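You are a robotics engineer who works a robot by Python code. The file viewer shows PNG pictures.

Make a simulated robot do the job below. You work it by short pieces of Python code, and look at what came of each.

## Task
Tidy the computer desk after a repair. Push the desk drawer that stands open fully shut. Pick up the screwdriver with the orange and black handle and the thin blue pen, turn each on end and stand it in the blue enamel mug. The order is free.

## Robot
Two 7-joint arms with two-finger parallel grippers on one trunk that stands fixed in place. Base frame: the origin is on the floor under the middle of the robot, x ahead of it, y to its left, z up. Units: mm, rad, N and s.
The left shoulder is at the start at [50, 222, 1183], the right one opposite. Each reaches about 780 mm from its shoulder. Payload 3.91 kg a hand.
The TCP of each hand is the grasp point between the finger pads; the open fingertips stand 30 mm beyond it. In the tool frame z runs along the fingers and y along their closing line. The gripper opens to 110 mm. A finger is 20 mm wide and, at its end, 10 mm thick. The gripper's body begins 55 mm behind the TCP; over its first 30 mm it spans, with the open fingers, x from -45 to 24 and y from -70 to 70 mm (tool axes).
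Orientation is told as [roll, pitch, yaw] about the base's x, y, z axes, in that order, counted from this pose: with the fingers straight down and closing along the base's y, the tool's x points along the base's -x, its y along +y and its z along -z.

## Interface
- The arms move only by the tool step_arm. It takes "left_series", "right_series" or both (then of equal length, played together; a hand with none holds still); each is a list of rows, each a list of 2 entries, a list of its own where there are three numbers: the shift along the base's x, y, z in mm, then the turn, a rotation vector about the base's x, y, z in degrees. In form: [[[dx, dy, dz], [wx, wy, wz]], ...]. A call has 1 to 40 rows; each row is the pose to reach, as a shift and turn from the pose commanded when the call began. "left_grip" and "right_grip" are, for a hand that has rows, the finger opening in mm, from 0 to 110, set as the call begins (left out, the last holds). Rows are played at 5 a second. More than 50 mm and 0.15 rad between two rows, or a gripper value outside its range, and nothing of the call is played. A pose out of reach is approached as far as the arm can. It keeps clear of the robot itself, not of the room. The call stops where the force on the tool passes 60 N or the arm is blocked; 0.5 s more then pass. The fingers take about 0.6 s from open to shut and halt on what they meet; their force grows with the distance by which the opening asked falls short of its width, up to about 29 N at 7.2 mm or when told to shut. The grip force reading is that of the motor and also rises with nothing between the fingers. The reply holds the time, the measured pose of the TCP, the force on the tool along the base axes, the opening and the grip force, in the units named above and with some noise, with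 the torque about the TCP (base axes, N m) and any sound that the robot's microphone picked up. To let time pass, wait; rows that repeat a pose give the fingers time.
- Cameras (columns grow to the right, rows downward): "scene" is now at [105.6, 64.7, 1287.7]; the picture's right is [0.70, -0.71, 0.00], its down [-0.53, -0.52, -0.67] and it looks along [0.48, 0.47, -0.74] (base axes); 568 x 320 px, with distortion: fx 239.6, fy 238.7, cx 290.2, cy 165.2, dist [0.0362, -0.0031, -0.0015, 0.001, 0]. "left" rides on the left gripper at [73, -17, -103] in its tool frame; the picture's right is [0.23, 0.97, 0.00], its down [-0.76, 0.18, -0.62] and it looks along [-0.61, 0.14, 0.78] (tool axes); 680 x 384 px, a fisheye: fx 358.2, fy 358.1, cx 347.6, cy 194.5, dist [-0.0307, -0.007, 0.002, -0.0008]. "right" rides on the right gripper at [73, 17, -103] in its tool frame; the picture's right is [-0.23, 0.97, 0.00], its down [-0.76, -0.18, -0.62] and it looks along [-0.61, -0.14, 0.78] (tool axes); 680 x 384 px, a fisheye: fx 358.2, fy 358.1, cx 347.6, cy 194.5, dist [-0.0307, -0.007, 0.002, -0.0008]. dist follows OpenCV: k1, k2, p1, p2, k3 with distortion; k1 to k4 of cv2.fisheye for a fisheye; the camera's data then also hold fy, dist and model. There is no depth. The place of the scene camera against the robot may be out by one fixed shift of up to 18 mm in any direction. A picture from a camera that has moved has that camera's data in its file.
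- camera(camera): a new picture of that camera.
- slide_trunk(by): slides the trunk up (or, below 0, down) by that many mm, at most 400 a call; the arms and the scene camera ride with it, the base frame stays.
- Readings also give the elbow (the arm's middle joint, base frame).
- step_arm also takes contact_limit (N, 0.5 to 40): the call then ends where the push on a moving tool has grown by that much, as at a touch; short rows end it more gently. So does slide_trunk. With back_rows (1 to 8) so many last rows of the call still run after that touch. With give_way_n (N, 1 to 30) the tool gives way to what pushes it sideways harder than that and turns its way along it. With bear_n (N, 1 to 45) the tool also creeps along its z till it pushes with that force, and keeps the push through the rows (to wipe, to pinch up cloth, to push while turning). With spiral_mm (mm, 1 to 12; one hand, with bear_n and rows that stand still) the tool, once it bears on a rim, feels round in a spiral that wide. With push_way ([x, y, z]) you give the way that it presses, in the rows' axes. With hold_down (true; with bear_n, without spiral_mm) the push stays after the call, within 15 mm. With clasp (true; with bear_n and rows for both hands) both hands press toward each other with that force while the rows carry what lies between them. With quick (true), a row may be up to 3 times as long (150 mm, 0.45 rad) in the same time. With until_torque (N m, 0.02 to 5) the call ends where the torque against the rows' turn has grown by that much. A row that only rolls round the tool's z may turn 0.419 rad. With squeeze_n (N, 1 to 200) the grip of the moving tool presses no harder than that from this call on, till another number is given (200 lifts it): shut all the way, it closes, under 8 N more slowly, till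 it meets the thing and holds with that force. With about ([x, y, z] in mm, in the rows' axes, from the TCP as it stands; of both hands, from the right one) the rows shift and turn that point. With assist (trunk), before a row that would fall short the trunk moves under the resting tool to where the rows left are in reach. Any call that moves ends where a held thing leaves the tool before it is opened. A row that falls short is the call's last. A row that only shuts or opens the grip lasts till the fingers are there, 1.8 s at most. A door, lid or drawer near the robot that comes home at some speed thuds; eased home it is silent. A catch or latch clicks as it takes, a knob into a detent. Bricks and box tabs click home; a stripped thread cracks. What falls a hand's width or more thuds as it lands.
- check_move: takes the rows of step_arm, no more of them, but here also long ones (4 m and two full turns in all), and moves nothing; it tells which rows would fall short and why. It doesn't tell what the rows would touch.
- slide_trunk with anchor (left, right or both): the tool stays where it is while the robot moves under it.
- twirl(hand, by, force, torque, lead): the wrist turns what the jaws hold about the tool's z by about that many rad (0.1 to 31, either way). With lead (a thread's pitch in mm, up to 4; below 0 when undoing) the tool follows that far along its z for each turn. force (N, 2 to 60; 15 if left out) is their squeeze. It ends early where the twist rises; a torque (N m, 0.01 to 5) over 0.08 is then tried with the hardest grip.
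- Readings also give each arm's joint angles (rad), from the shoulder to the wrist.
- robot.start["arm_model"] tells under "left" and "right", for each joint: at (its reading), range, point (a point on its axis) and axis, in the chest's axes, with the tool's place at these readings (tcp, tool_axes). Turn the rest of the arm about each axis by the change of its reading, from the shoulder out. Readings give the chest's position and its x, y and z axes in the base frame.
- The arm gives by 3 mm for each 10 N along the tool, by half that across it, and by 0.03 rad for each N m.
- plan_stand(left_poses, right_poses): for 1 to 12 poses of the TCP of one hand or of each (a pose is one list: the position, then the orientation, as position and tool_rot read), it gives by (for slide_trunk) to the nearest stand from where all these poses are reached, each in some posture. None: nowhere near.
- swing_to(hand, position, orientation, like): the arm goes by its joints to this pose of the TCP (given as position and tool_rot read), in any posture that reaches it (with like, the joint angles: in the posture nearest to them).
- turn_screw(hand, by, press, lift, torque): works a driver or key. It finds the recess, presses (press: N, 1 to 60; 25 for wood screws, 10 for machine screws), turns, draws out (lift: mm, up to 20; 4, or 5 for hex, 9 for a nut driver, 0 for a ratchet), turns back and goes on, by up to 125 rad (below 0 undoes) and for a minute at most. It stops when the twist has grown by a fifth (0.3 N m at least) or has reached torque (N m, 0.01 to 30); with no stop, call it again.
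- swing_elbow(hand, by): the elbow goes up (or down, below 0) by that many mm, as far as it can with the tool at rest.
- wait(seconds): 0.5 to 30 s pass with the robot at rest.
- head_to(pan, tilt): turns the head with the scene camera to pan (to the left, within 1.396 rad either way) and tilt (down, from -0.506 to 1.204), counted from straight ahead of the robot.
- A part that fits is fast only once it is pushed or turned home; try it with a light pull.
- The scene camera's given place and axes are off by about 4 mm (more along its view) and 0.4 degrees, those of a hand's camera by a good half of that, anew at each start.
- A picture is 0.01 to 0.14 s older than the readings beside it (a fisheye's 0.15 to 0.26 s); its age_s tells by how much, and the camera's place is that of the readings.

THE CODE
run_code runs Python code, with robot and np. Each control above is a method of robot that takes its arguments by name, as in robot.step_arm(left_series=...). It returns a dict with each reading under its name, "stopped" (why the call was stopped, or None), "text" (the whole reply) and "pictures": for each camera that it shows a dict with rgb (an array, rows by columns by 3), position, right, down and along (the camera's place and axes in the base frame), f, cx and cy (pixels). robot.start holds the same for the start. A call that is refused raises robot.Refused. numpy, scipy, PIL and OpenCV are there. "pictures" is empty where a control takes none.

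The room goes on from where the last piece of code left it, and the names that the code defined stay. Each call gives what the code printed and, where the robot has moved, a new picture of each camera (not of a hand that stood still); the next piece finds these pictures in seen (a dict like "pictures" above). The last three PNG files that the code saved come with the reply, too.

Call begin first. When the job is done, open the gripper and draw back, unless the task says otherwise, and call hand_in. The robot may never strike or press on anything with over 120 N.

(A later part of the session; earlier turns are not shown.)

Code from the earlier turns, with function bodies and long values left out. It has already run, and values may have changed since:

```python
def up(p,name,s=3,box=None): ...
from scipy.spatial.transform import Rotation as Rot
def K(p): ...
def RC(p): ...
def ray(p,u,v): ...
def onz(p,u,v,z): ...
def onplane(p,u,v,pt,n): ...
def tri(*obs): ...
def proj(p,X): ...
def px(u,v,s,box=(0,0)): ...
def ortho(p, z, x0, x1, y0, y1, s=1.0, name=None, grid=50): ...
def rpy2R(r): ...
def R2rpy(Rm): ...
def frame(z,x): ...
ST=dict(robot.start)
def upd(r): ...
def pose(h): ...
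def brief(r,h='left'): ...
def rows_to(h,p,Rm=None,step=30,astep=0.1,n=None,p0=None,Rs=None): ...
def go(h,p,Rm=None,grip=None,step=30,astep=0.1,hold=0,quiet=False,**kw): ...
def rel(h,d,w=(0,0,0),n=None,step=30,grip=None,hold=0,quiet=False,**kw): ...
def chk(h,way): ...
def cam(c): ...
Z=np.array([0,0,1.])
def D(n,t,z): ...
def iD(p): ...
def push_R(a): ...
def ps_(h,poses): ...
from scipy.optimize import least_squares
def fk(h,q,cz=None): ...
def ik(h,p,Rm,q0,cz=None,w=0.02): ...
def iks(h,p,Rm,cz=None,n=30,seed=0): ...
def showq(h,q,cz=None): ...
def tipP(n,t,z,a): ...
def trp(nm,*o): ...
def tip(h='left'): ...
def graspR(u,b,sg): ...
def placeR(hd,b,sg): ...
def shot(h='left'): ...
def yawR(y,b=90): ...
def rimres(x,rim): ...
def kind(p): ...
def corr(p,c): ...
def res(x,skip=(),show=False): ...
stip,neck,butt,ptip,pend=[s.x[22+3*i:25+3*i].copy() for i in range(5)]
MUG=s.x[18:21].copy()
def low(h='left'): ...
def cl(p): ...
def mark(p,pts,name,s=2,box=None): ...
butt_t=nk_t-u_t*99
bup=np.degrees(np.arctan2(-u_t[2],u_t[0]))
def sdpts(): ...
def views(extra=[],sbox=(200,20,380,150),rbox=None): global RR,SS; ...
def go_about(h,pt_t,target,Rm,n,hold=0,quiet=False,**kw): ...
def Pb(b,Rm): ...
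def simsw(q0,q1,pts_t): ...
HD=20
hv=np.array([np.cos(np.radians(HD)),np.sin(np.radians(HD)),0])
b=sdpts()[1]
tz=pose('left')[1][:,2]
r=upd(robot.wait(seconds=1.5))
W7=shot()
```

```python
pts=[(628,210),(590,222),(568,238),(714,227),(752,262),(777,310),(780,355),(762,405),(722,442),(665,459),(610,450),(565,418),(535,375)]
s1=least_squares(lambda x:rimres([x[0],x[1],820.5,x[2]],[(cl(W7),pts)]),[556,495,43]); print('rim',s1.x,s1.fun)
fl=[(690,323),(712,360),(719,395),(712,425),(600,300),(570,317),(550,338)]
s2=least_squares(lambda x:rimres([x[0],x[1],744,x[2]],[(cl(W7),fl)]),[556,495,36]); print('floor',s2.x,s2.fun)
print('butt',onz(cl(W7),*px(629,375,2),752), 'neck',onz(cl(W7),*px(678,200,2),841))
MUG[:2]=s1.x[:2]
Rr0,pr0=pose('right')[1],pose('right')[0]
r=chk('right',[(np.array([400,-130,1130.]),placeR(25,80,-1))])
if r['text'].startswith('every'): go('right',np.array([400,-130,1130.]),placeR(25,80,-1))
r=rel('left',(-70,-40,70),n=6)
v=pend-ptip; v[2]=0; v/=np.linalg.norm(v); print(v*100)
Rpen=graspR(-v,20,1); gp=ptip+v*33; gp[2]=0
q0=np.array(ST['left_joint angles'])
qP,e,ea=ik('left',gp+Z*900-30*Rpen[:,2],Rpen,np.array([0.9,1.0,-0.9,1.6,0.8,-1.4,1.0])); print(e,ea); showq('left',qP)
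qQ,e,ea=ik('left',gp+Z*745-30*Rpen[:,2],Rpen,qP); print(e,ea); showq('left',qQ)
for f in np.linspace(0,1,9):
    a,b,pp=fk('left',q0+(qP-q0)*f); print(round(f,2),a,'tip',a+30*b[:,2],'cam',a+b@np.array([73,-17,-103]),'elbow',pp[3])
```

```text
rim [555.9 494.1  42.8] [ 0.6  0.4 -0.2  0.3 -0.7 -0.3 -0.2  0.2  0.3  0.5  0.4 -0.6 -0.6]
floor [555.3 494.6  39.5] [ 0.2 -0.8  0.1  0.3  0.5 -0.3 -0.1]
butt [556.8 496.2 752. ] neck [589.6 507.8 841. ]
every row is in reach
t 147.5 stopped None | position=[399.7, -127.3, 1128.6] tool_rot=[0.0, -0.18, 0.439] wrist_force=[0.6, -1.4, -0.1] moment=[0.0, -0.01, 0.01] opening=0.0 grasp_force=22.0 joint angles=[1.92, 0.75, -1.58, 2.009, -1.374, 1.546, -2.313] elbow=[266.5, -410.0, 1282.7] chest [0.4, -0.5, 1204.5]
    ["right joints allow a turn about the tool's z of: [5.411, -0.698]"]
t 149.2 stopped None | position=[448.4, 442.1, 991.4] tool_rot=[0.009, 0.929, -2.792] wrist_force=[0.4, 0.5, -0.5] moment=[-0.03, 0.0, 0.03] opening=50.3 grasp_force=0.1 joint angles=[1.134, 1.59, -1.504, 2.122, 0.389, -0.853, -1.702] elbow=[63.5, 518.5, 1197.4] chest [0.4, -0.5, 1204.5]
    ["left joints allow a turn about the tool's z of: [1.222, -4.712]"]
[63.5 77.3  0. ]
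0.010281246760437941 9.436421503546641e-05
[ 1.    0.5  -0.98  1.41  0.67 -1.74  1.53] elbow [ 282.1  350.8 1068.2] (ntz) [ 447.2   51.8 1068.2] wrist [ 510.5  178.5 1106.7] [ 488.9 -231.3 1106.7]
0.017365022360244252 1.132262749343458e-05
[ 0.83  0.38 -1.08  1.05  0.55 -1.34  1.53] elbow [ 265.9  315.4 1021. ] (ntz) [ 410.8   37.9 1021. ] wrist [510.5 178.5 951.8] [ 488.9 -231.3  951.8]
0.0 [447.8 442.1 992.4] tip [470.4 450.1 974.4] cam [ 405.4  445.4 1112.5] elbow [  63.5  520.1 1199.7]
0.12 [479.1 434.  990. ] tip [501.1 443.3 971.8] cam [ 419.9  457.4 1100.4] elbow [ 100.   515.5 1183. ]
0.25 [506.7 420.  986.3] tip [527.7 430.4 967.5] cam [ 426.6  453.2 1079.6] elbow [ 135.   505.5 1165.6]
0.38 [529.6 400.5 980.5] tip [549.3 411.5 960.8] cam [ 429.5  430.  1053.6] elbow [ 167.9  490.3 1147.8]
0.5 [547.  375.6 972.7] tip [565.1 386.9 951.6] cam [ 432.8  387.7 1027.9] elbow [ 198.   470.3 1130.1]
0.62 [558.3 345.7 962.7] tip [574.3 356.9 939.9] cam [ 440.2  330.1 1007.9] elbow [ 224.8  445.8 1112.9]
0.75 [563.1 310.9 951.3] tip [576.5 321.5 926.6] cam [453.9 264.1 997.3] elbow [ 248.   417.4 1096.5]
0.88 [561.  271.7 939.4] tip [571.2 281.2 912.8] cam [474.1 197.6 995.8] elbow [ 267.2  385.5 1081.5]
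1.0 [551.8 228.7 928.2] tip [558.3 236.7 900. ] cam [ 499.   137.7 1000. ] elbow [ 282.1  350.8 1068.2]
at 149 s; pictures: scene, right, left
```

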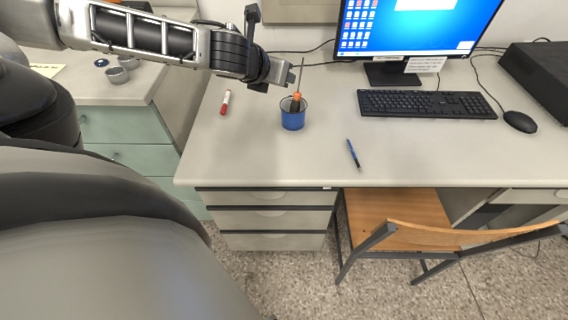

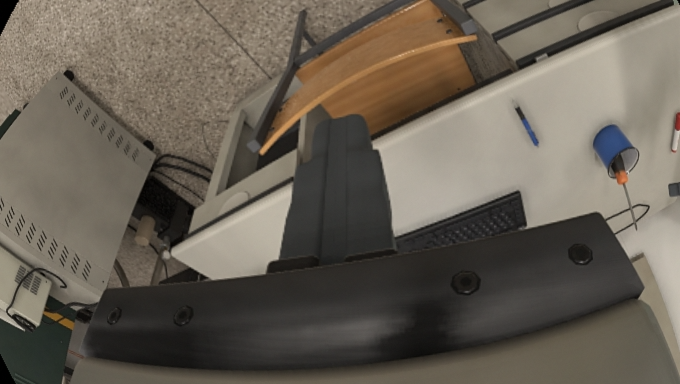

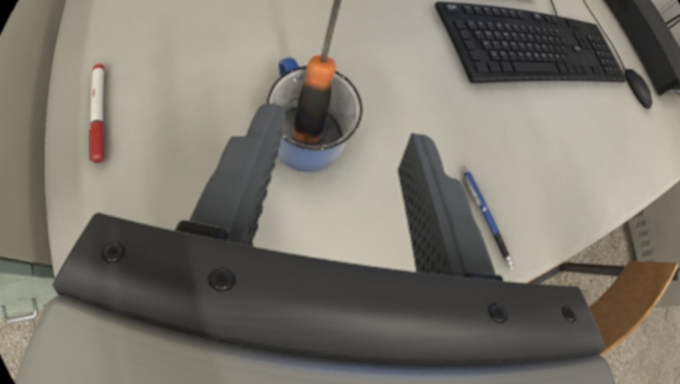

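```python
X0=shot()
def jrows(h,q1,n):
    q0=np.array(ST[h+'_joint angles']); a0,Ra,_=fk(h,q0); rows=[]
    for f in np.linspace(0,1,n+1)[1:]:
        a,R_,_=fk(h,q0+(q1-q0)*f); rows.append([(a-a0).tolist(),np.degrees(Rot.from_matrix(R_@Ra.T).as_rotvec()).tolist()])
    return rows
qStart=np.array(ST['left_joint angles'])
for tq in ((qStart+qP)/2,qP):
    rows=jrows('left',tq,18); c=robot.check_move(left_series=rows); print(c['text'])
    if not c['text'].startswith('every'): break
    r=upd(robot.step_arm(left_series=rows)); brief(r)
else:
    r=go('left',gp+Z*810-30*Rpen[:,2],Rpen,step=15,grip=36,hold=1); X1=shot()
    mark(cl(X1),[ptip,pend,gp+Z*745],'a.png',2)
```

```text
every row is in reach
t 153.6 stopped None | position=[544.3, 374.8, 972.7] tool_rot=[0.784, -0.073, -0.936] wrist_force=[0.5, -0.2, 0.8] moment=[-0.01, -0.03, -0.03] opening=50.3 grasp_force=0.0 joint angles=[1.072, 1.051, -1.251, 1.766, 0.539, -1.293, -0.079] elbow=[197.3, 471.5, 1130.6] chest [-0.5, -0.3, 1204.3]
    ["left joints allow a turn about the tool's z of: [3.142, -4.538]"]
every row is in reach
t 157.6 stopped None | position=[552.7, 230.2, 927.5] tool_rot=[0.003, -0.349, 0.877] wrist_force=[0.5, 0.3, -0.5] moment=[-0.03, 0.01, 0.0] opening=50.3 grasp_force=0.1 joint angles=[0.955, 0.478, -0.908, 1.405, 0.613, -1.759, 1.484] elbow=[276.5, 343.5, 1058.3] chest [-0.5, -0.2, 1204.3]
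    ["left joints allow a turn about the tool's z of: [4.712, -2.269]"]
t 159.2 stopped None | position=[551.4, 227.6, 838.7] tool_rot=[-0.004, -0.35, 0.882] wrist_force=[0.8, 0.6, 0.0] moment=[-0.03, -0.03, 0.02] opening=36.4 grasp_force=0.0 joint angles=[0.855, 0.433, -0.972, 1.25, 0.543, -1.541, 1.503] elbow=[264.1, 333.9, 1033.1] chest [0.7, -0.2, 1203.3]
    ["left joints allow a turn about the tool's z of: [4.887, -2.269]"]
at 160 s; pictures: scene, left, a.png
```

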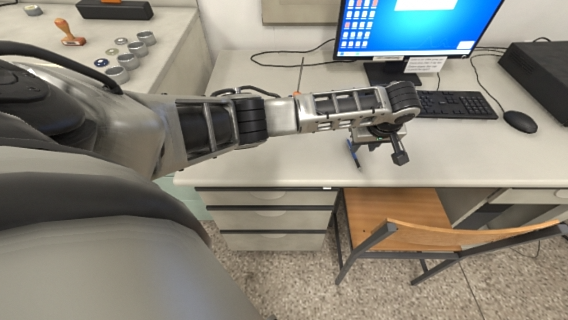

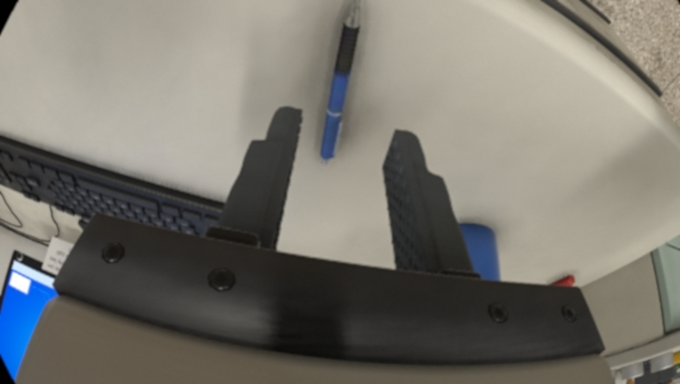

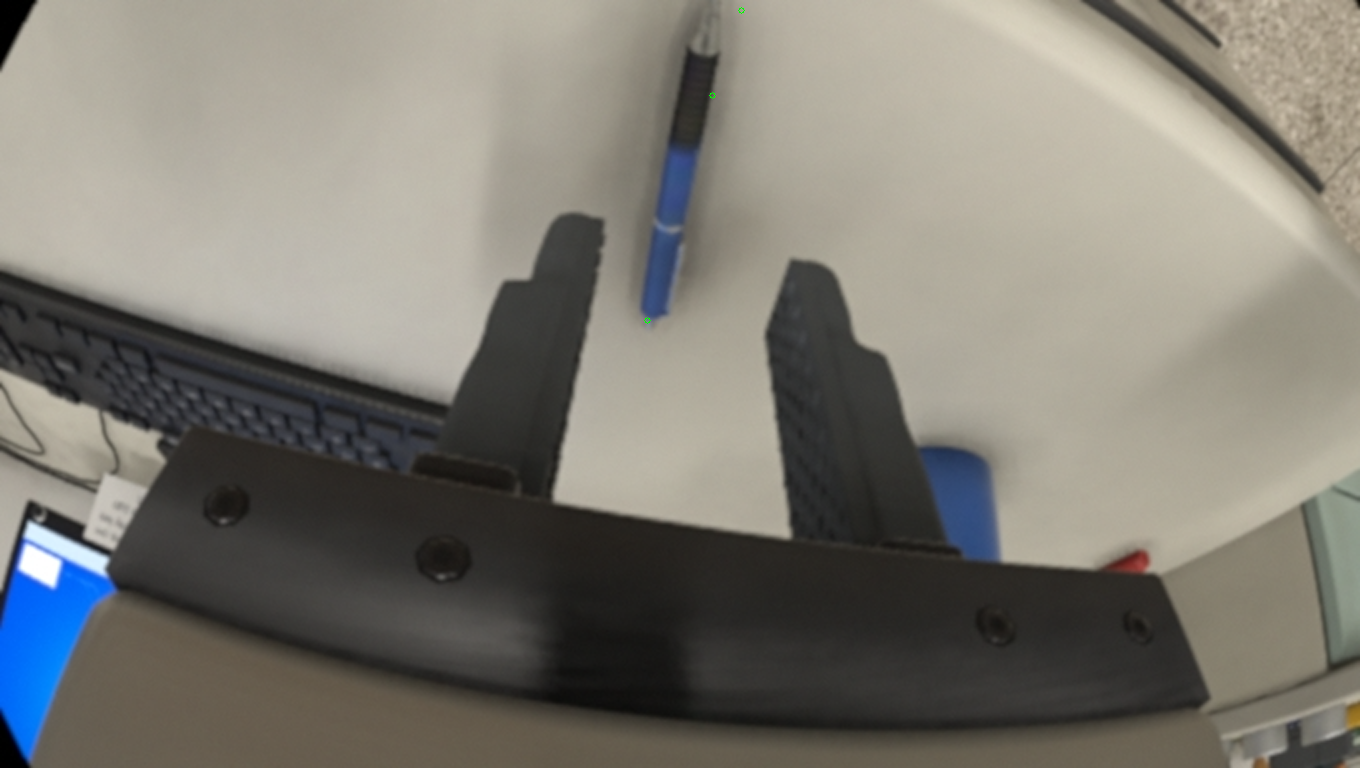

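```python
pp=np.array([onz(cl(X1),*px(a,b,2),745.5) for a,b in [(703,52),(683,148),(668,227),(655,313)]]); print(pp)
print('X0',onz(cl(X0),511,268,745.5),onz(cl(X0),463,167,745.5))
c0=pp.mean(0); v=np.linalg.svd(pp-c0)[2][0]; v*=np.sign(v[0]); print(v*100,np.degrees(np.arctan2(v[1],v[0])))
gp=(pp[0]+pp[1])/2; gp=c0+v*((gp-c0)@v); gp[2]=0; print(gp)
Rpen=graspR(-v,20,1)
r=go('left',gp+Z*768-30*Rpen[:,2],Rpen,step=8,hold=1,contact_limit=4); X2=shot(); print(tip())
mark(cl(X2),list(pp)+[gp+Z*745.5],'a.png',2)
```

```text
[[553.9 222.6 745.5]
 [574.3 250.4 745.5]
 [594.4 278.2 745.5]
 [621.2 316.9 745.5]]
X0 [541.6 199.8 745.5] [624.2 313.  745.5]
[58.1 81.4  0. ] 54.47482409402143
[564.1 236.5   0. ]
t 161.8 stopped None | position=[558.8, 227.7, 796.4] tool_rot=[-0.002, -0.346, 0.951] wrist_force=[0.5, 0.4, -0.9] moment=[-0.01, -0.02, 0.0] opening=36.4 grasp_force=0.1 joint angles=[0.836, 0.349, -0.977, 1.059, 0.496, -1.438, 1.538] elbow=[269.7, 308.7, 1020.7] chest [0.7, -0.1, 1203.2]
    ["left joints allow a turn about the tool's z of: [4.887, -2.094]"]
[564.9 235.8 768.7]
at 162 s; pictures: scene, left, a.png
```

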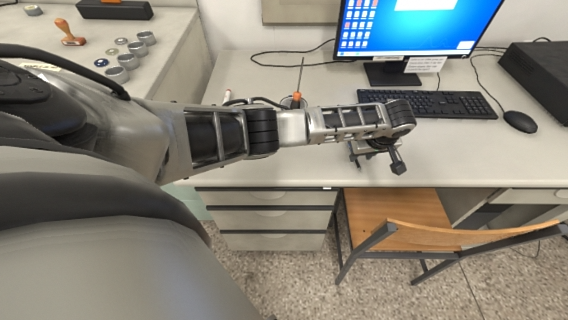

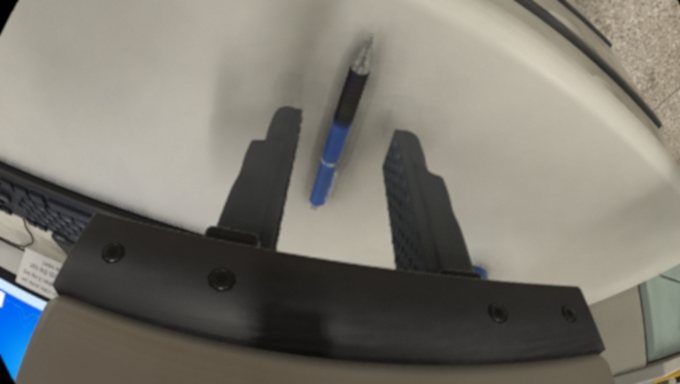

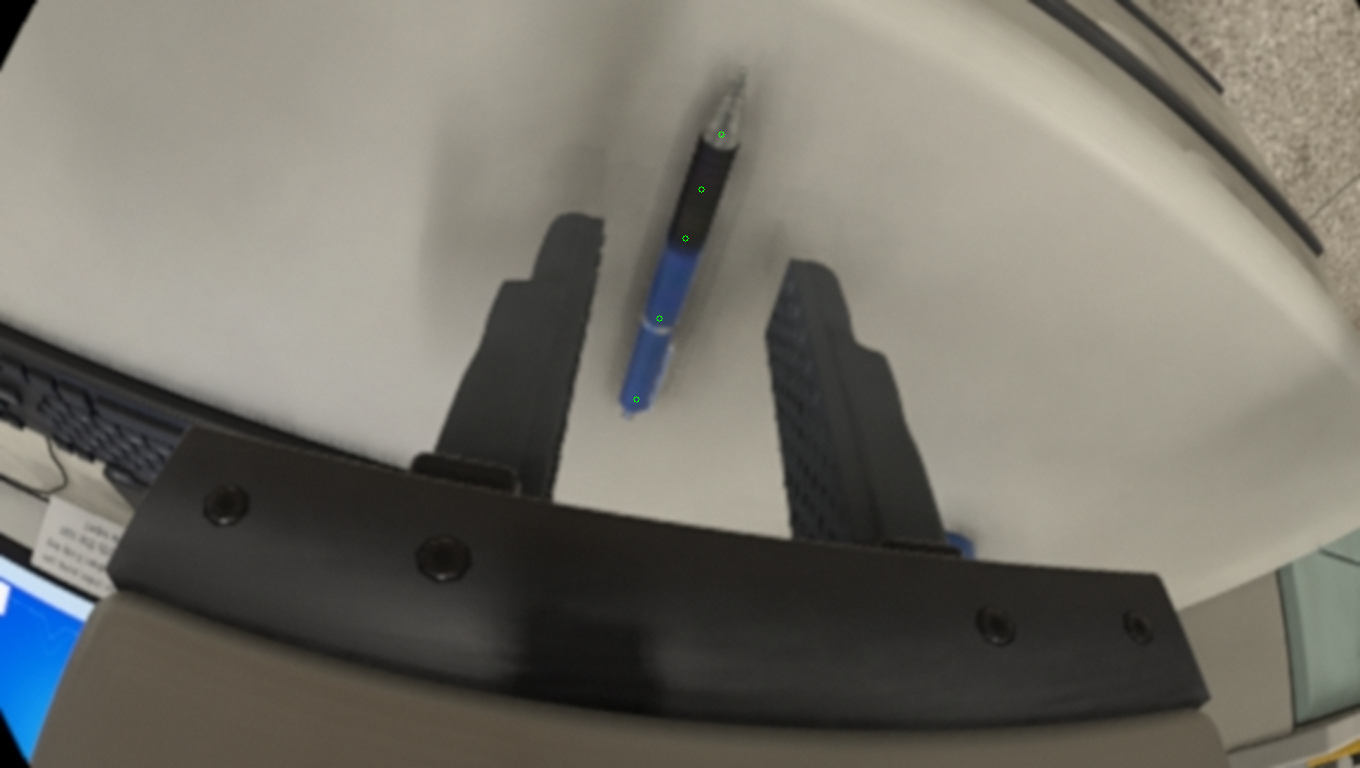

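```python
pp2=np.array([onz(cl(X2),*px(a,b,2),745.5) for a,b in [(744,70),(720,140),(684,246),(657,325),(634,403),(627,418)]]); print(pp2)
c0=pp2.mean(0); v=np.linalg.svd(pp2-c0)[2][0]; v*=np.sign(v[0]); print(np.degrees(np.arctan2(v[1],v[0])),(pp2-pp2[0])@v)
gp=c0+v*((pp2[0]-c0)@v+35); gp[2]=0; print(gp)
Rpen=graspR(-v,11,1)
r=go('left',gp+Z*755-30*Rpen[:,2],Rpen,step=5,astep=0.025,hold=1,grip=30); print(tip(),low())
r=rel('left',np.r_[(gp-tip())[:2],0],n=1,hold=1,quiet=True)
r=rel('left',(0,0,735-low()),n=18,contact_limit=2.5); print(tip(),low())
X3=shot(); up(X3,'a.png',2)
```

```text
[[543.2 208.5 745.5]
 [554.5 224.3 745.5]
 [575.6 253.3 745.5]
 [596.5 281.5 745.5]
 [623.3 319.6 745.5]
 [630.6 328.3 745.5]]
53.98421247050589 [  0.   19.4  55.3  90.4 137.  148.3]
[563.7 236.8   0. ]
t 164.1 stopped None | position=[561.0, 232.2, 783.5] tool_rot=[0.002, -0.198, 0.944] wrist_force=[-0.7, 0.6, -0.5] moment=[-0.01, 0.01, 0.03] opening=30.2 grasp_force=0.1 joint angles=[0.857, 0.326, -0.911, 0.915, 0.625, -1.391, 1.389] elbow=[273.4, 301.3, 1025.9] chest [0.6, -0.1, 1203.3]
    ["left joints allow a turn about the tool's z of: [4.538, -2.094]"]
[564.4 237.  754.1] 752.1191121284586
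t 168.1 stopped stopped in row 15 (left hand): the force on the tool changed by as much as was asked; the commanded pose now lies on the row's line, as far along as the tool got | position=[559.6, 232.1, 771.3] tool_rot=[0.002, -0.198, 0.944] wrist_force=[-0.5, -1.0, -0.1] moment=[0.01, 0.02, -0.01] opening=30.2 grasp_force=0.1 joint angles=[0.845, 0.309, -0.913, 0.878, 0.614, -1.356, 1.386] elbow=[275.1, 298.1, 1022.4] chest [0.5, -0.1, 1203.2]
    ["left joints allow a turn about the tool's z of: [4.538, -2.094]", "stopped in row 15 (left hand): the force on the tool changed by as much as was asked; the commanded pose now lies on the row's line, as far along as the tool got"]
[563.  236.9 741.9] 739.9191121284586
at 169 s; pictures: scene, left, a.png
```

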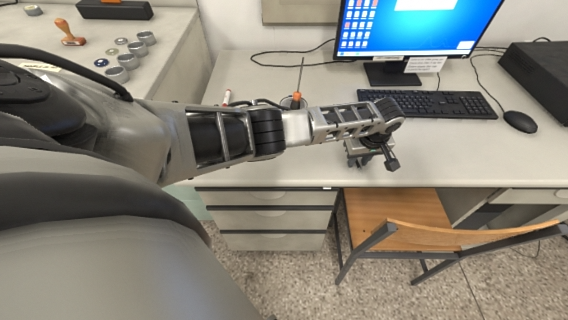

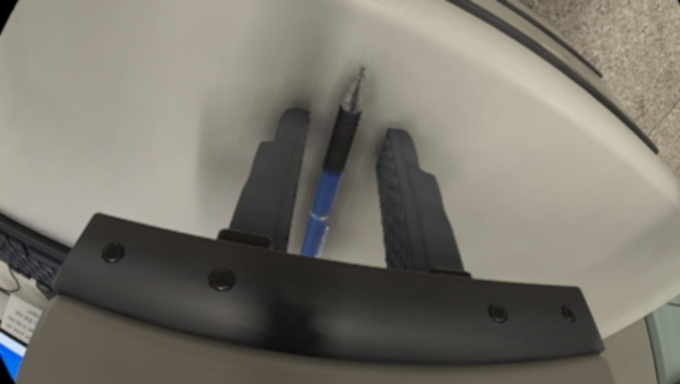

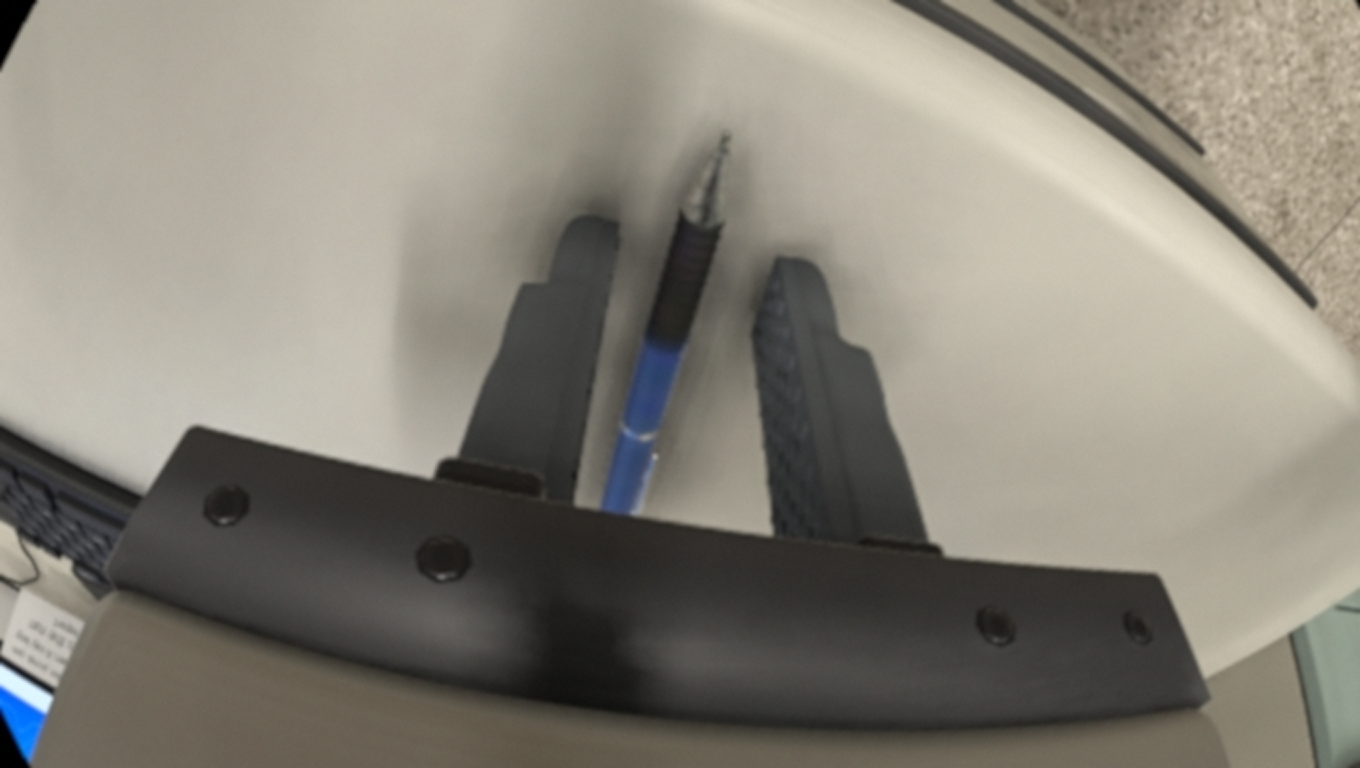

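```python
r=rel('left',(0,0,0.4),n=1,hold=1,quiet=True); print(low())
r=rel('left',(0,0,0),n=1,grip=17,hold=2,quiet=True)
r=rel('left',(0,0,0),n=1,grip=0,hold=7,squeeze_n=16)
Gp,GR=pose('left'); X4=shot()
r=rel('left',(0,0,30),n=6,hold=1)
X5=shot(); up(X4,'a.png',2); up(X5,'b.png',2)
```

```text
740.1113681607872
t 172.2 stopped None | position=[559.5, 231.1, 771.5] tool_rot=[0.004, -0.2, 0.944] wrist_force=[0.5, -0.2, 0.1] mean force=[0.12, -0.05, 0.13] moment=[-0.04, 0.01, -0.02] opening=8.5 grasp_force=19.9 joint angles=[0.845, 0.311, -0.913, 0.883, 0.614, -1.36, 1.386] elbow=[272.9, 298.4, 1023.4] chest [0.6, -0.1, 1203.2]
    ["left joints allow a turn about the tool's z of: [4.538, -2.094]"]
t 174.2 stopped None | position=[560.3, 231.8, 802.4] tool_rot=[0.002, -0.2, 0.944] wrist_force=[-0.1, 0.5, -0.1] moment=[-0.04, 0.02, 0.0] opening=8.4 grasp_force=19.6 joint angles=[0.857, 0.353, -0.892, 0.993, 0.625, -1.452, 1.403] elbow=[269.6, 309.6, 1029.4] chest [0.6, -0.1, 1203.3]
    ["left joints allow a turn about the tool's z of: [4.538, -2.269]"]
at 175 s; pictures: scene, left, a.png, b.png
```

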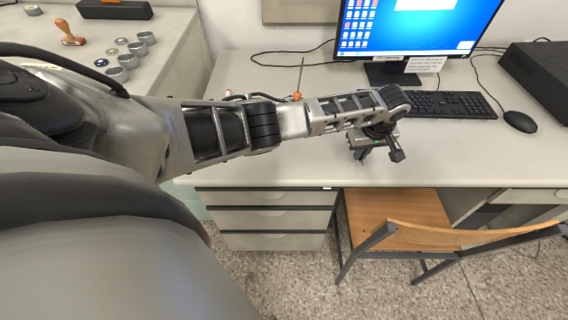

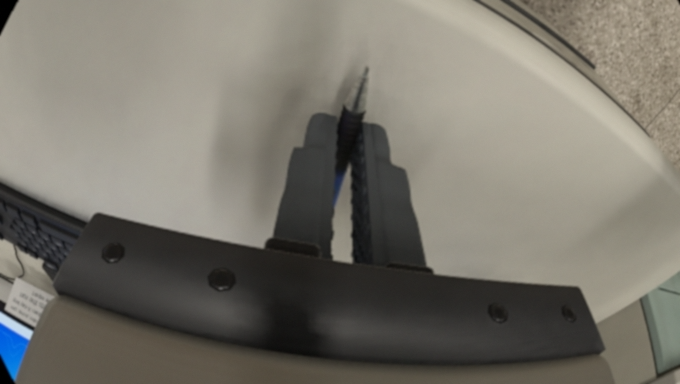

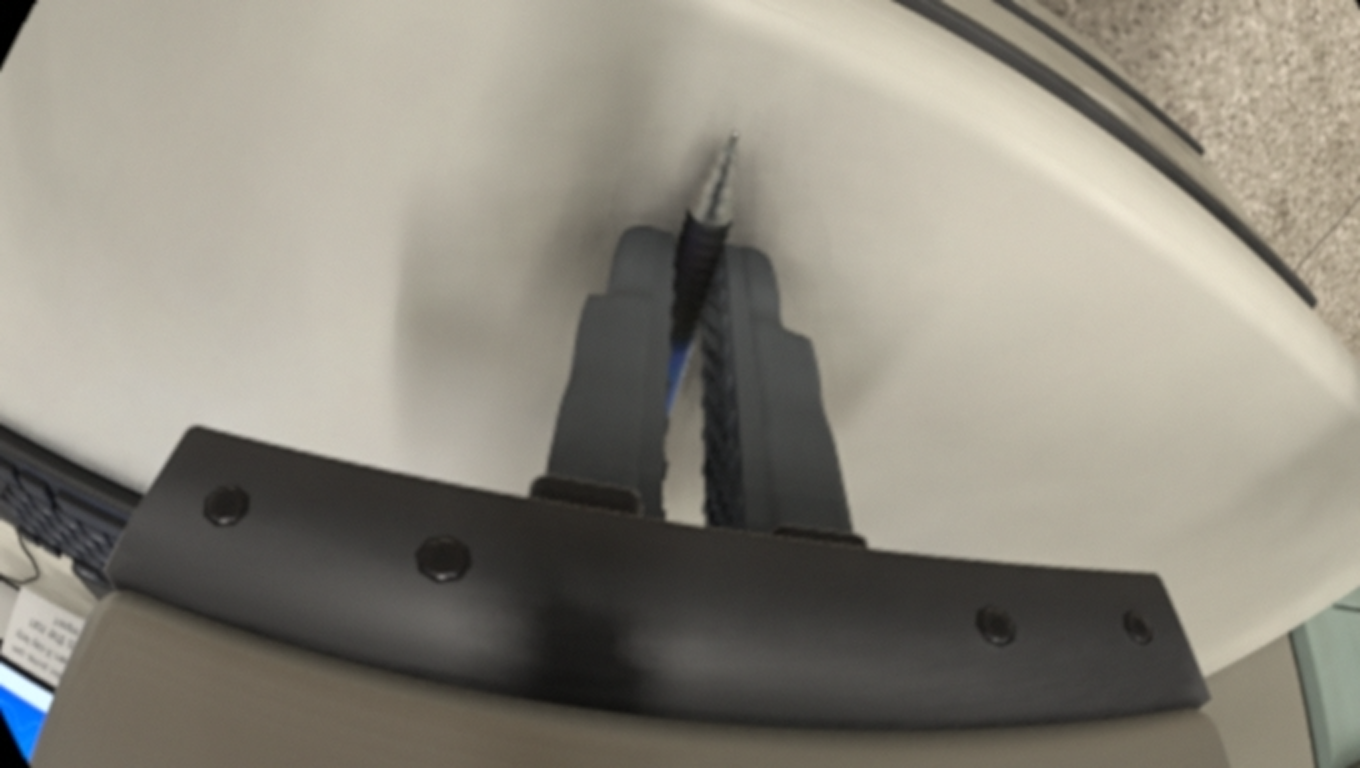

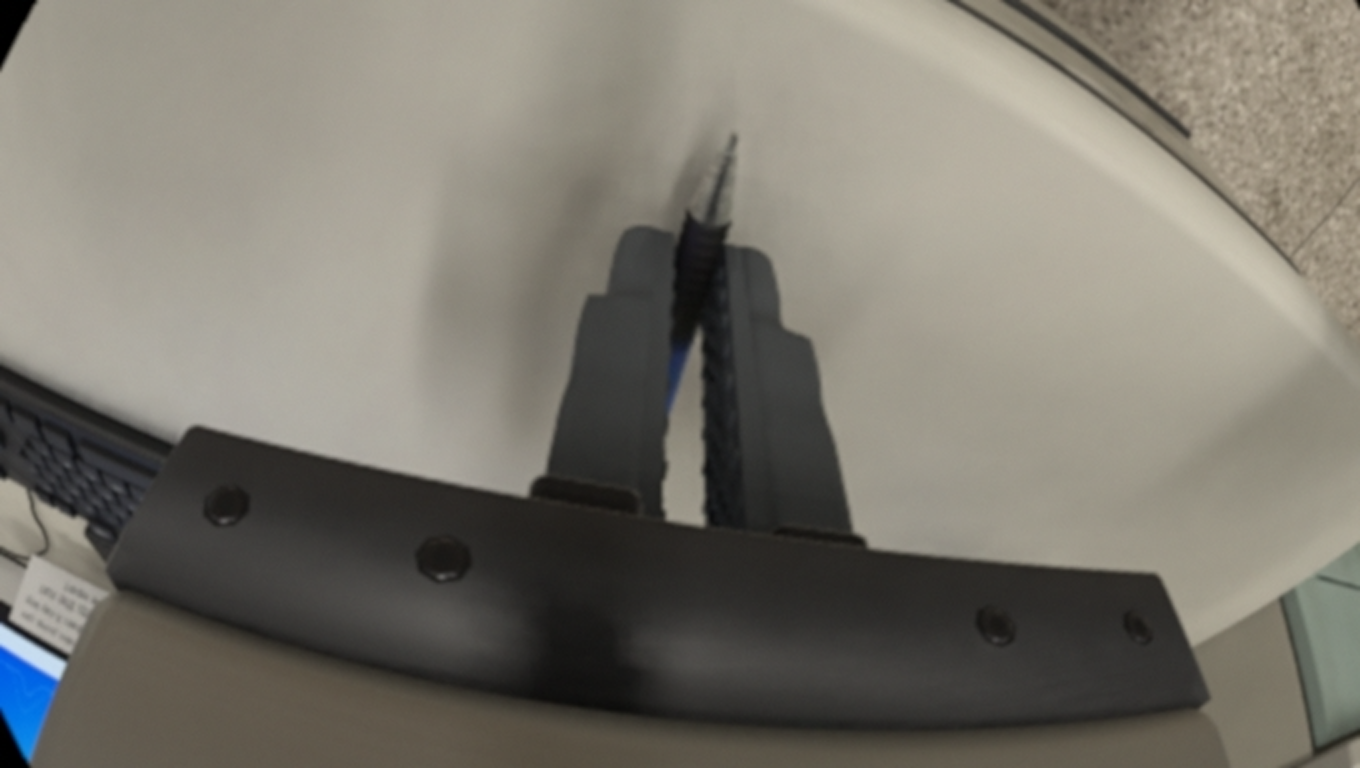

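```python
pt=onz(cl(X4),*px(735,131,2),745.3); pt_t=GR.T@(pt-Gp); print(pt_t); pt_t[1]=0
v_t=GR.T@v; v_t[1]=0; v_t/=np.linalg.norm(v_t); pe_t=pt_t+146*v_t; print(pe_t)
bpen=np.degrees(np.arctan2(v_t[2],-v_t[0])); print(bpen)
r=go('left',pose('left')[0]+np.array([-30,0,140]),None,step=20)
q0=np.array(ST['left_joint angles'])
def Pe(b,Rm): return (np.array(b,float)-Rm@pe_t,Rm)
pU,RU=Pe([470,420,880],placeR(15,bpen,1)); print(RU@v_t*100)
qU,e,ea=ik('left',pU,RU,np.array([1.0,1.6,-1.4,2.15,0.0,-0.8,-1.45])); print(e,ea); showq('left',qU)
sd=[np.array([589.6,507.8,841])+k*np.array([31.5,11.3,97.4]) for k in np.linspace(0,1.1,8)]
for f in np.linspace(0,1,9):
    a,b,pp=fk('left',q0+(qU-q0)*f); en=a+b@pe_t
    print(round(f,2),a,'end',en,'d',round(min(np.linalg.norm(x-y) for x in sd for y in (en,a+30*b[:,2]))),'cam',a+b@np.array([73,-17,-103]))
```

```text
[34.  -0.4 19.8]
[-109.1    0.    48.8]
11.458662853688116
t 176.7 stopped None | position=[529.2, 232.9, 942.4] tool_rot=[0.002, -0.2, 0.944] wrist_force=[-0.3, 0.2, -0.1] moment=[-0.01, 0.04, -0.02] opening=8.4 grasp_force=19.6 joint angles=[0.935, 0.504, -0.799, 1.449, 0.74, -1.862, 1.515] elbow=[272.3, 354.5, 1056.5] chest [0.6, -0.1, 1203.2]
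    ["left joints allow a turn about the tool's z of: [4.712, -1.745]"]
[  -0.   -0. -100.]
0.016382769725957 0.00016823093962000686
[ 0.86  1.54 -1.52  2.17 -0.54 -0.99 -1.08] elbow [  72.6  519.1 1184.9] (ntz) [ 416.1  318.6 1184.9] wrist [ 264.8  365.1 1034.2] [ 444.9   74.  1034.2]
0.0 [530.  232.4 941.5] end [598.2 326.9 915.1] d 188 cam [ 490.1  148.  1028.1]
0.12 [542.7 287.6 943.7] end [638.7 358.7 946.1] d 161 cam [ 468.8  202.7 1003.3]
0.25 [548.6 335.6 953.4] end [661.6 368.9 973.4] d 158 cam [448.4 264.8 987.8]
0.38 [547.6 373.5 967. ] end [665.3 363.7 985.1] d 139 cam [430.4 327.7 986.9]
0.5 [539.9 400.1 980.9] end [650.2 354.4 976.5] d 122 cam [ 415.5  382.1 1001.3]
0.62 [525.8 415.8 992.1] end [618.4 352.1 951.6] d 121 cam [ 403.3  419.6 1026.7]
0.75 [505.2 422.  998.5] end [573.8 363.4 920.2] d 133 cam [ 391.8  435.4 1054.9]
0.88 [478.1 420.5 999.7] end [522.2 388.1 893.5] d 146 cam [ 377.6  429.7 1077.5]
1.0 [444.7 413.2 996.6] end [470. 420. 880.] d 153 cam [ 356.8  407.3 1088.6]
at 177 s; pictures: scene, left
```

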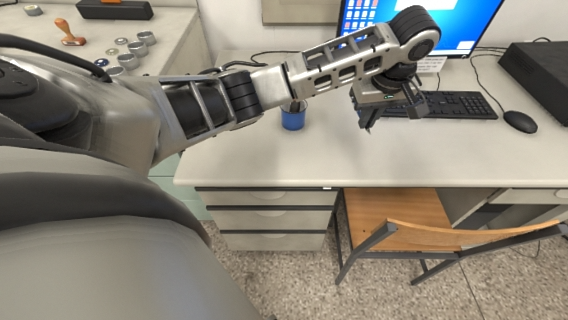

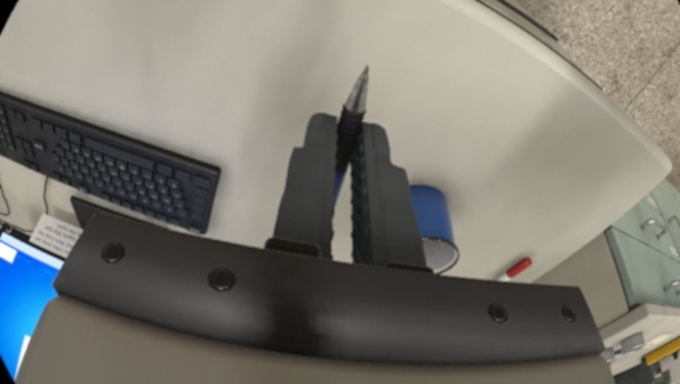

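```python
qS=np.array(ST['left_joint angles']); ok=True
for tq in ((qS+qU)/2,qU):
    rows=jrows('left',tq,20); c=robot.check_move(left_series=rows); print(c['text'])
    if not c['text'].startswith('every'): ok=False; break
    r=upd(robot.step_arm(left_series=rows)); brief(r)
def penpts():
    tp,tR=pose('left'); return [tp+tR@a for a in(pt_t,pe_t)]
if ok:
    Rr=placeR(55,62,-1); pr=np.array([535,95,1030.])
    r=chk('right',[(pr,Rr)])
    if r['text'].startswith('every'): go('right',pr,Rr,hold=1)
    r=go_about('left',pe_t,[520,455,850],placeR(15,bpen,1),8,hold=1)
    views(penpts(),rbox=(410,50,620,260)); print(penpts())
```

```text
every row is in reach
t 181.2 stopped None | position=[540.5, 399.1, 983.7] tool_rot=[1.088, -0.166, -0.757] wrist_force=[-0.5, -0.2, -0.4] moment=[0.02, 0.02, -0.02] opening=8.4 grasp_force=19.1 joint angles=[1.031, 1.038, -1.333, 1.808, 0.147, -1.426, 0.295] elbow=[194.9, 469.4, 1122.1] chest [0.3, 0.2, 1203.9]
    ["left joints allow a turn about the tool's z of: [3.84, -4.363]"]
every row is in reach
t 185.6 stopped None | position=[443.1, 414.7, 997.9] tool_rot=[-0.022, 1.366, -2.9] wrist_force=[0.4, -0.1, 0.1] moment=[-0.03, 0.0, 0.02] opening=8.4 grasp_force=18.8 joint angles=[0.976, 1.546, -1.642, 2.175, -0.536, -0.984, -1.079] elbow=[71.3, 515.9, 1187.5] chest [0.3, 0.2, 1203.9]
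    ["left joints allow a turn about the tool's z of: [1.92, -4.014]"]
every row is in reach
t 188.2 stopped None | position=[534.4, 97.8, 1029.6] tool_rot=[-0.004, -0.487, 0.964] wrist_force=[-1.1, -0.4, -0.1] moment=[0.02, -0.02, 0.01] opening=0.0 grasp_force=21.9 joint angles=[1.571, 0.089, -1.599, 1.236, -1.663, 1.066, -2.932] elbow=[347.7, -229.2, 1202.1] chest [0.2, -0.0, 1203.9]
    ["right joints allow a turn about the tool's z of: [5.934, 0.0]"]
t 190.1 stopped None | position=[496.2, 446.5, 966.3] tool_rot=[-0.026, 1.373, -2.906] wrist_force=[-0.4, 0.2, -0.7] moment=[0.01, -0.02, 0.0] opening=8.4 grasp_force=19.4 joint angles=[0.963, 1.407, -1.618, 1.881, -0.588, -0.855, -0.981] elbow=[104.0, 512.0, 1166.0] chest [0.4, 0.3, 1203.9]
    ["left joints allow a turn about the tool's z of: [2.094, -4.014]"]
rbox (410, 50, 620, 260)
[array([521.2, 453.3, 995.7]), array([521.3, 454.1, 849.7])]
at 191 s; pictures: scene, right, left, a.png, b.png
```

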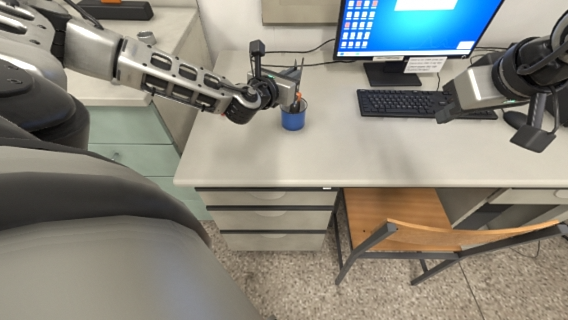

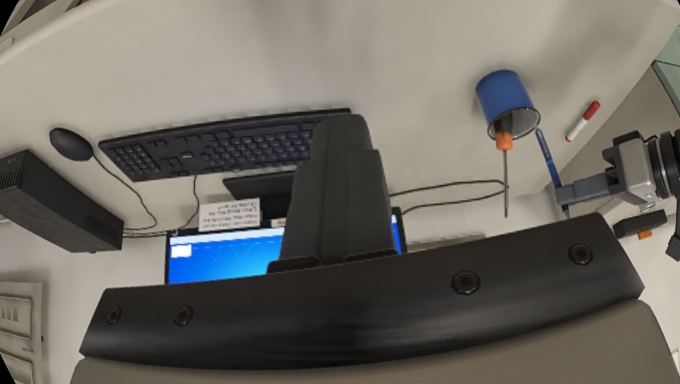

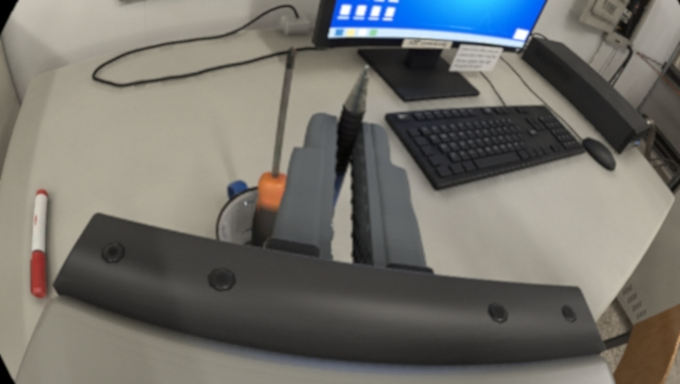

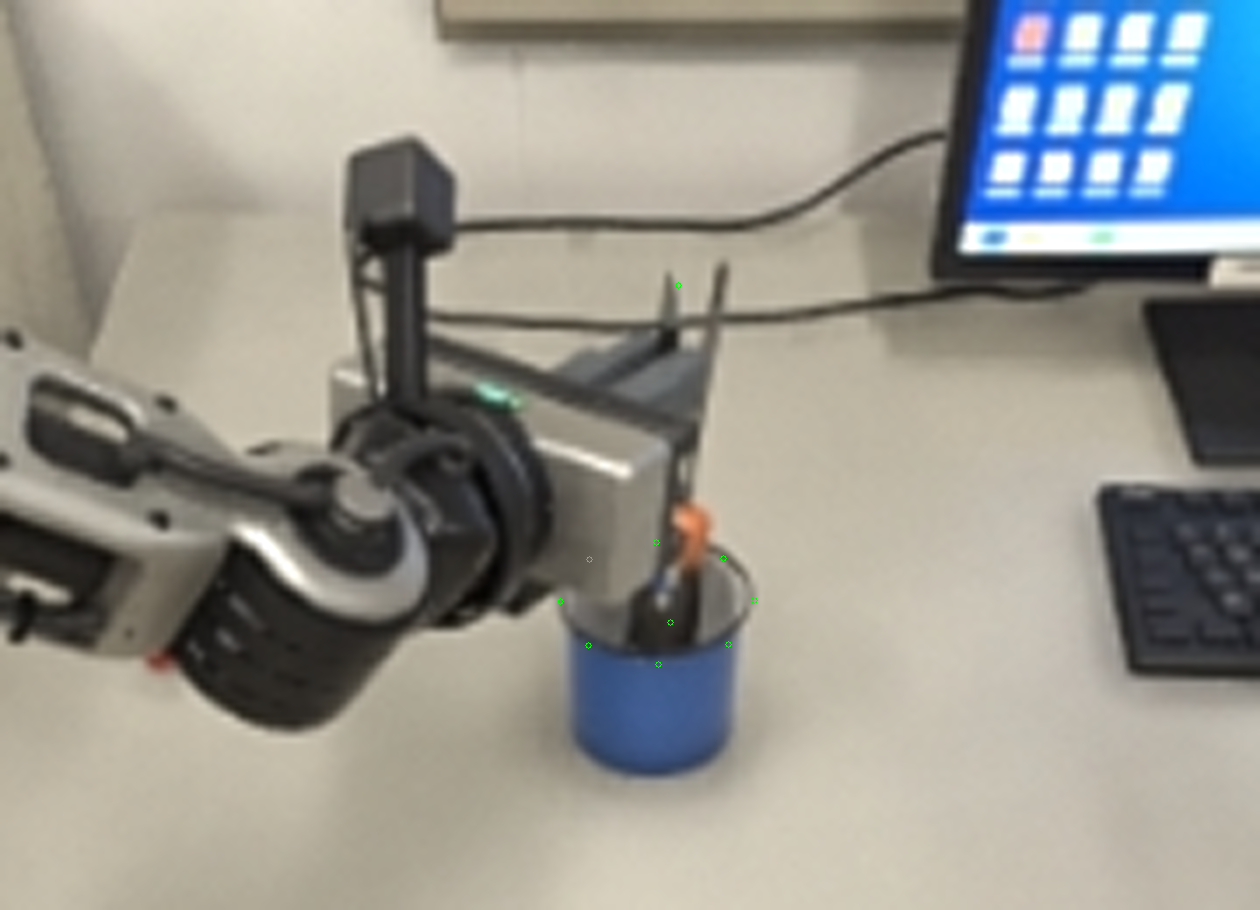

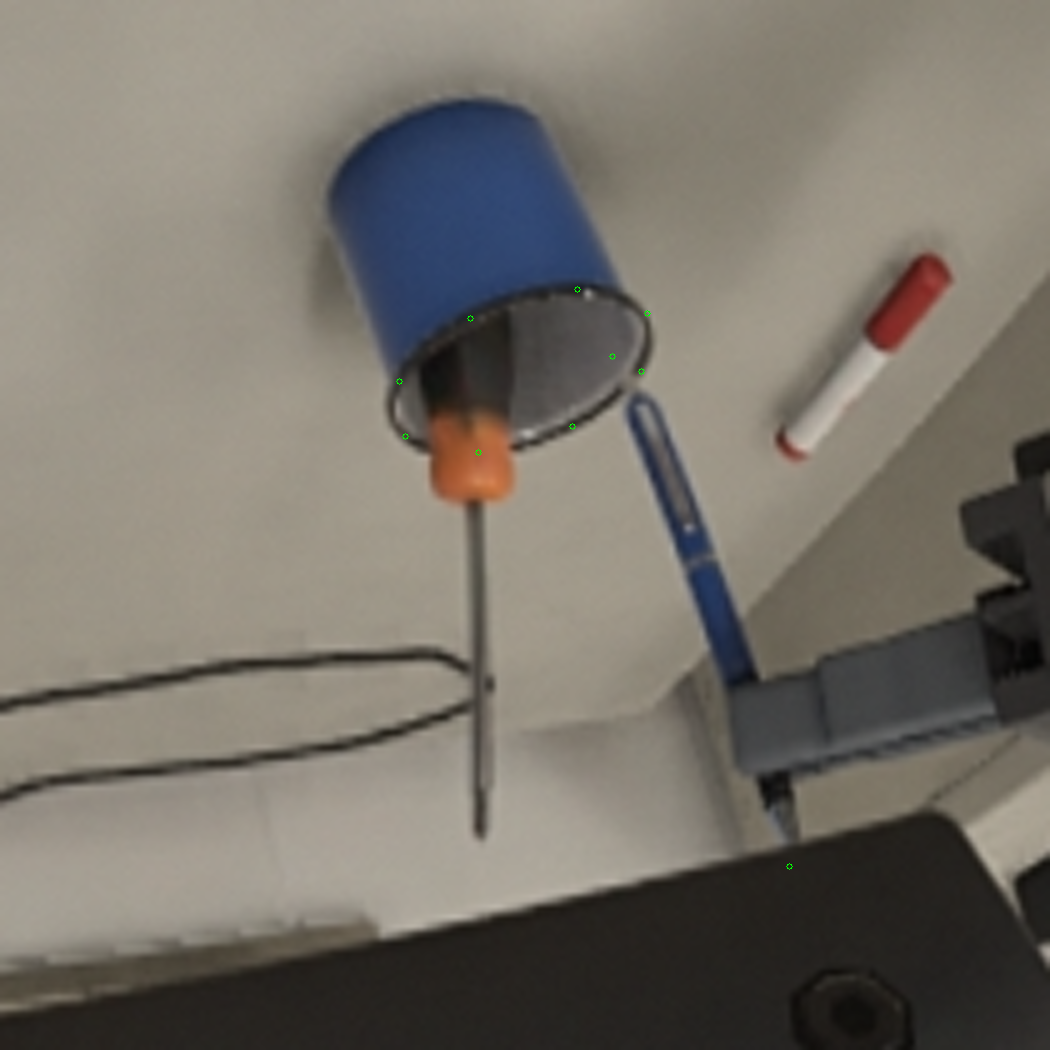

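```python
lv=np.array([-hv[1],hv[0],0]); MUG[:2]=[556.3,494.6]
pe_t=pt_t+143*v_t
foot=MUG+hv*(-5)+lv*(-26); foot[2]=0; print(foot)
HP=22
r=chk('left',[Pe(foot+Z*845,placeR(HP,bpen+3,1)),Pe(foot+Z*800,placeR(HP,bpen+6,1)),Pe(foot+Z*740,placeR(HP,bpen+9,1))])
if r['text'].startswith('every'):
    r=go_about('left',pe_t,foot+Z*845,placeR(HP,bpen+3,1),8,hold=1); print(penpts())
    r=go_about('left',pe_t,foot+Z*815,placeR(HP,bpen+5,1),8,hold=1,contact_limit=1.5); print(penpts())
    views(penpts(),rbox=(410,50,620,260))
```

```text
[560.5 468.5   0. ]
every row is in reach
t 192.6 stopped None | position=[542.6, 463.5, 960.0] tool_rot=[0.024, 1.317, -2.737] wrist_force=[-1.0, -0.1, -0.1] moment=[0.0, -0.02, 0.02] opening=8.4 grasp_force=19.5 joint angles=[1.136, 1.267, -1.71, 1.712, -0.347, -0.864, -1.086] elbow=[146.9, 499.9, 1157.0] chest [-0.4, 0.3, 1204.0]
    ["left joints allow a turn about the tool's z of: [2.269, -6.283]"]
[array([568.3, 474. , 988. ]), array([561.5, 470.3, 845.2])]
t 194.8 stopped None | position=[542.4, 460.8, 929.5] tool_rot=[-0.022, 1.285, -2.781] wrist_force=[-0.7, 0.3, 0.5] moment=[0.01, 0.01, -0.01] opening=8.4 grasp_force=19.3 joint angles=[1.091, 1.215, -1.719, 1.648, -0.363, -0.859, -1.056] elbow=[156.7, 493.6, 1141.2] chest [-0.4, 0.3, 1204.0]
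    ["left joints allow a turn about the tool's z of: [2.269, -6.283]"]
[array([569. , 471.3, 956.6]), array([557.3, 467.6, 814.1])]
rbox (410, 50, 620, 260)
at 195 s; pictures: scene, left, a.png, b.png
```

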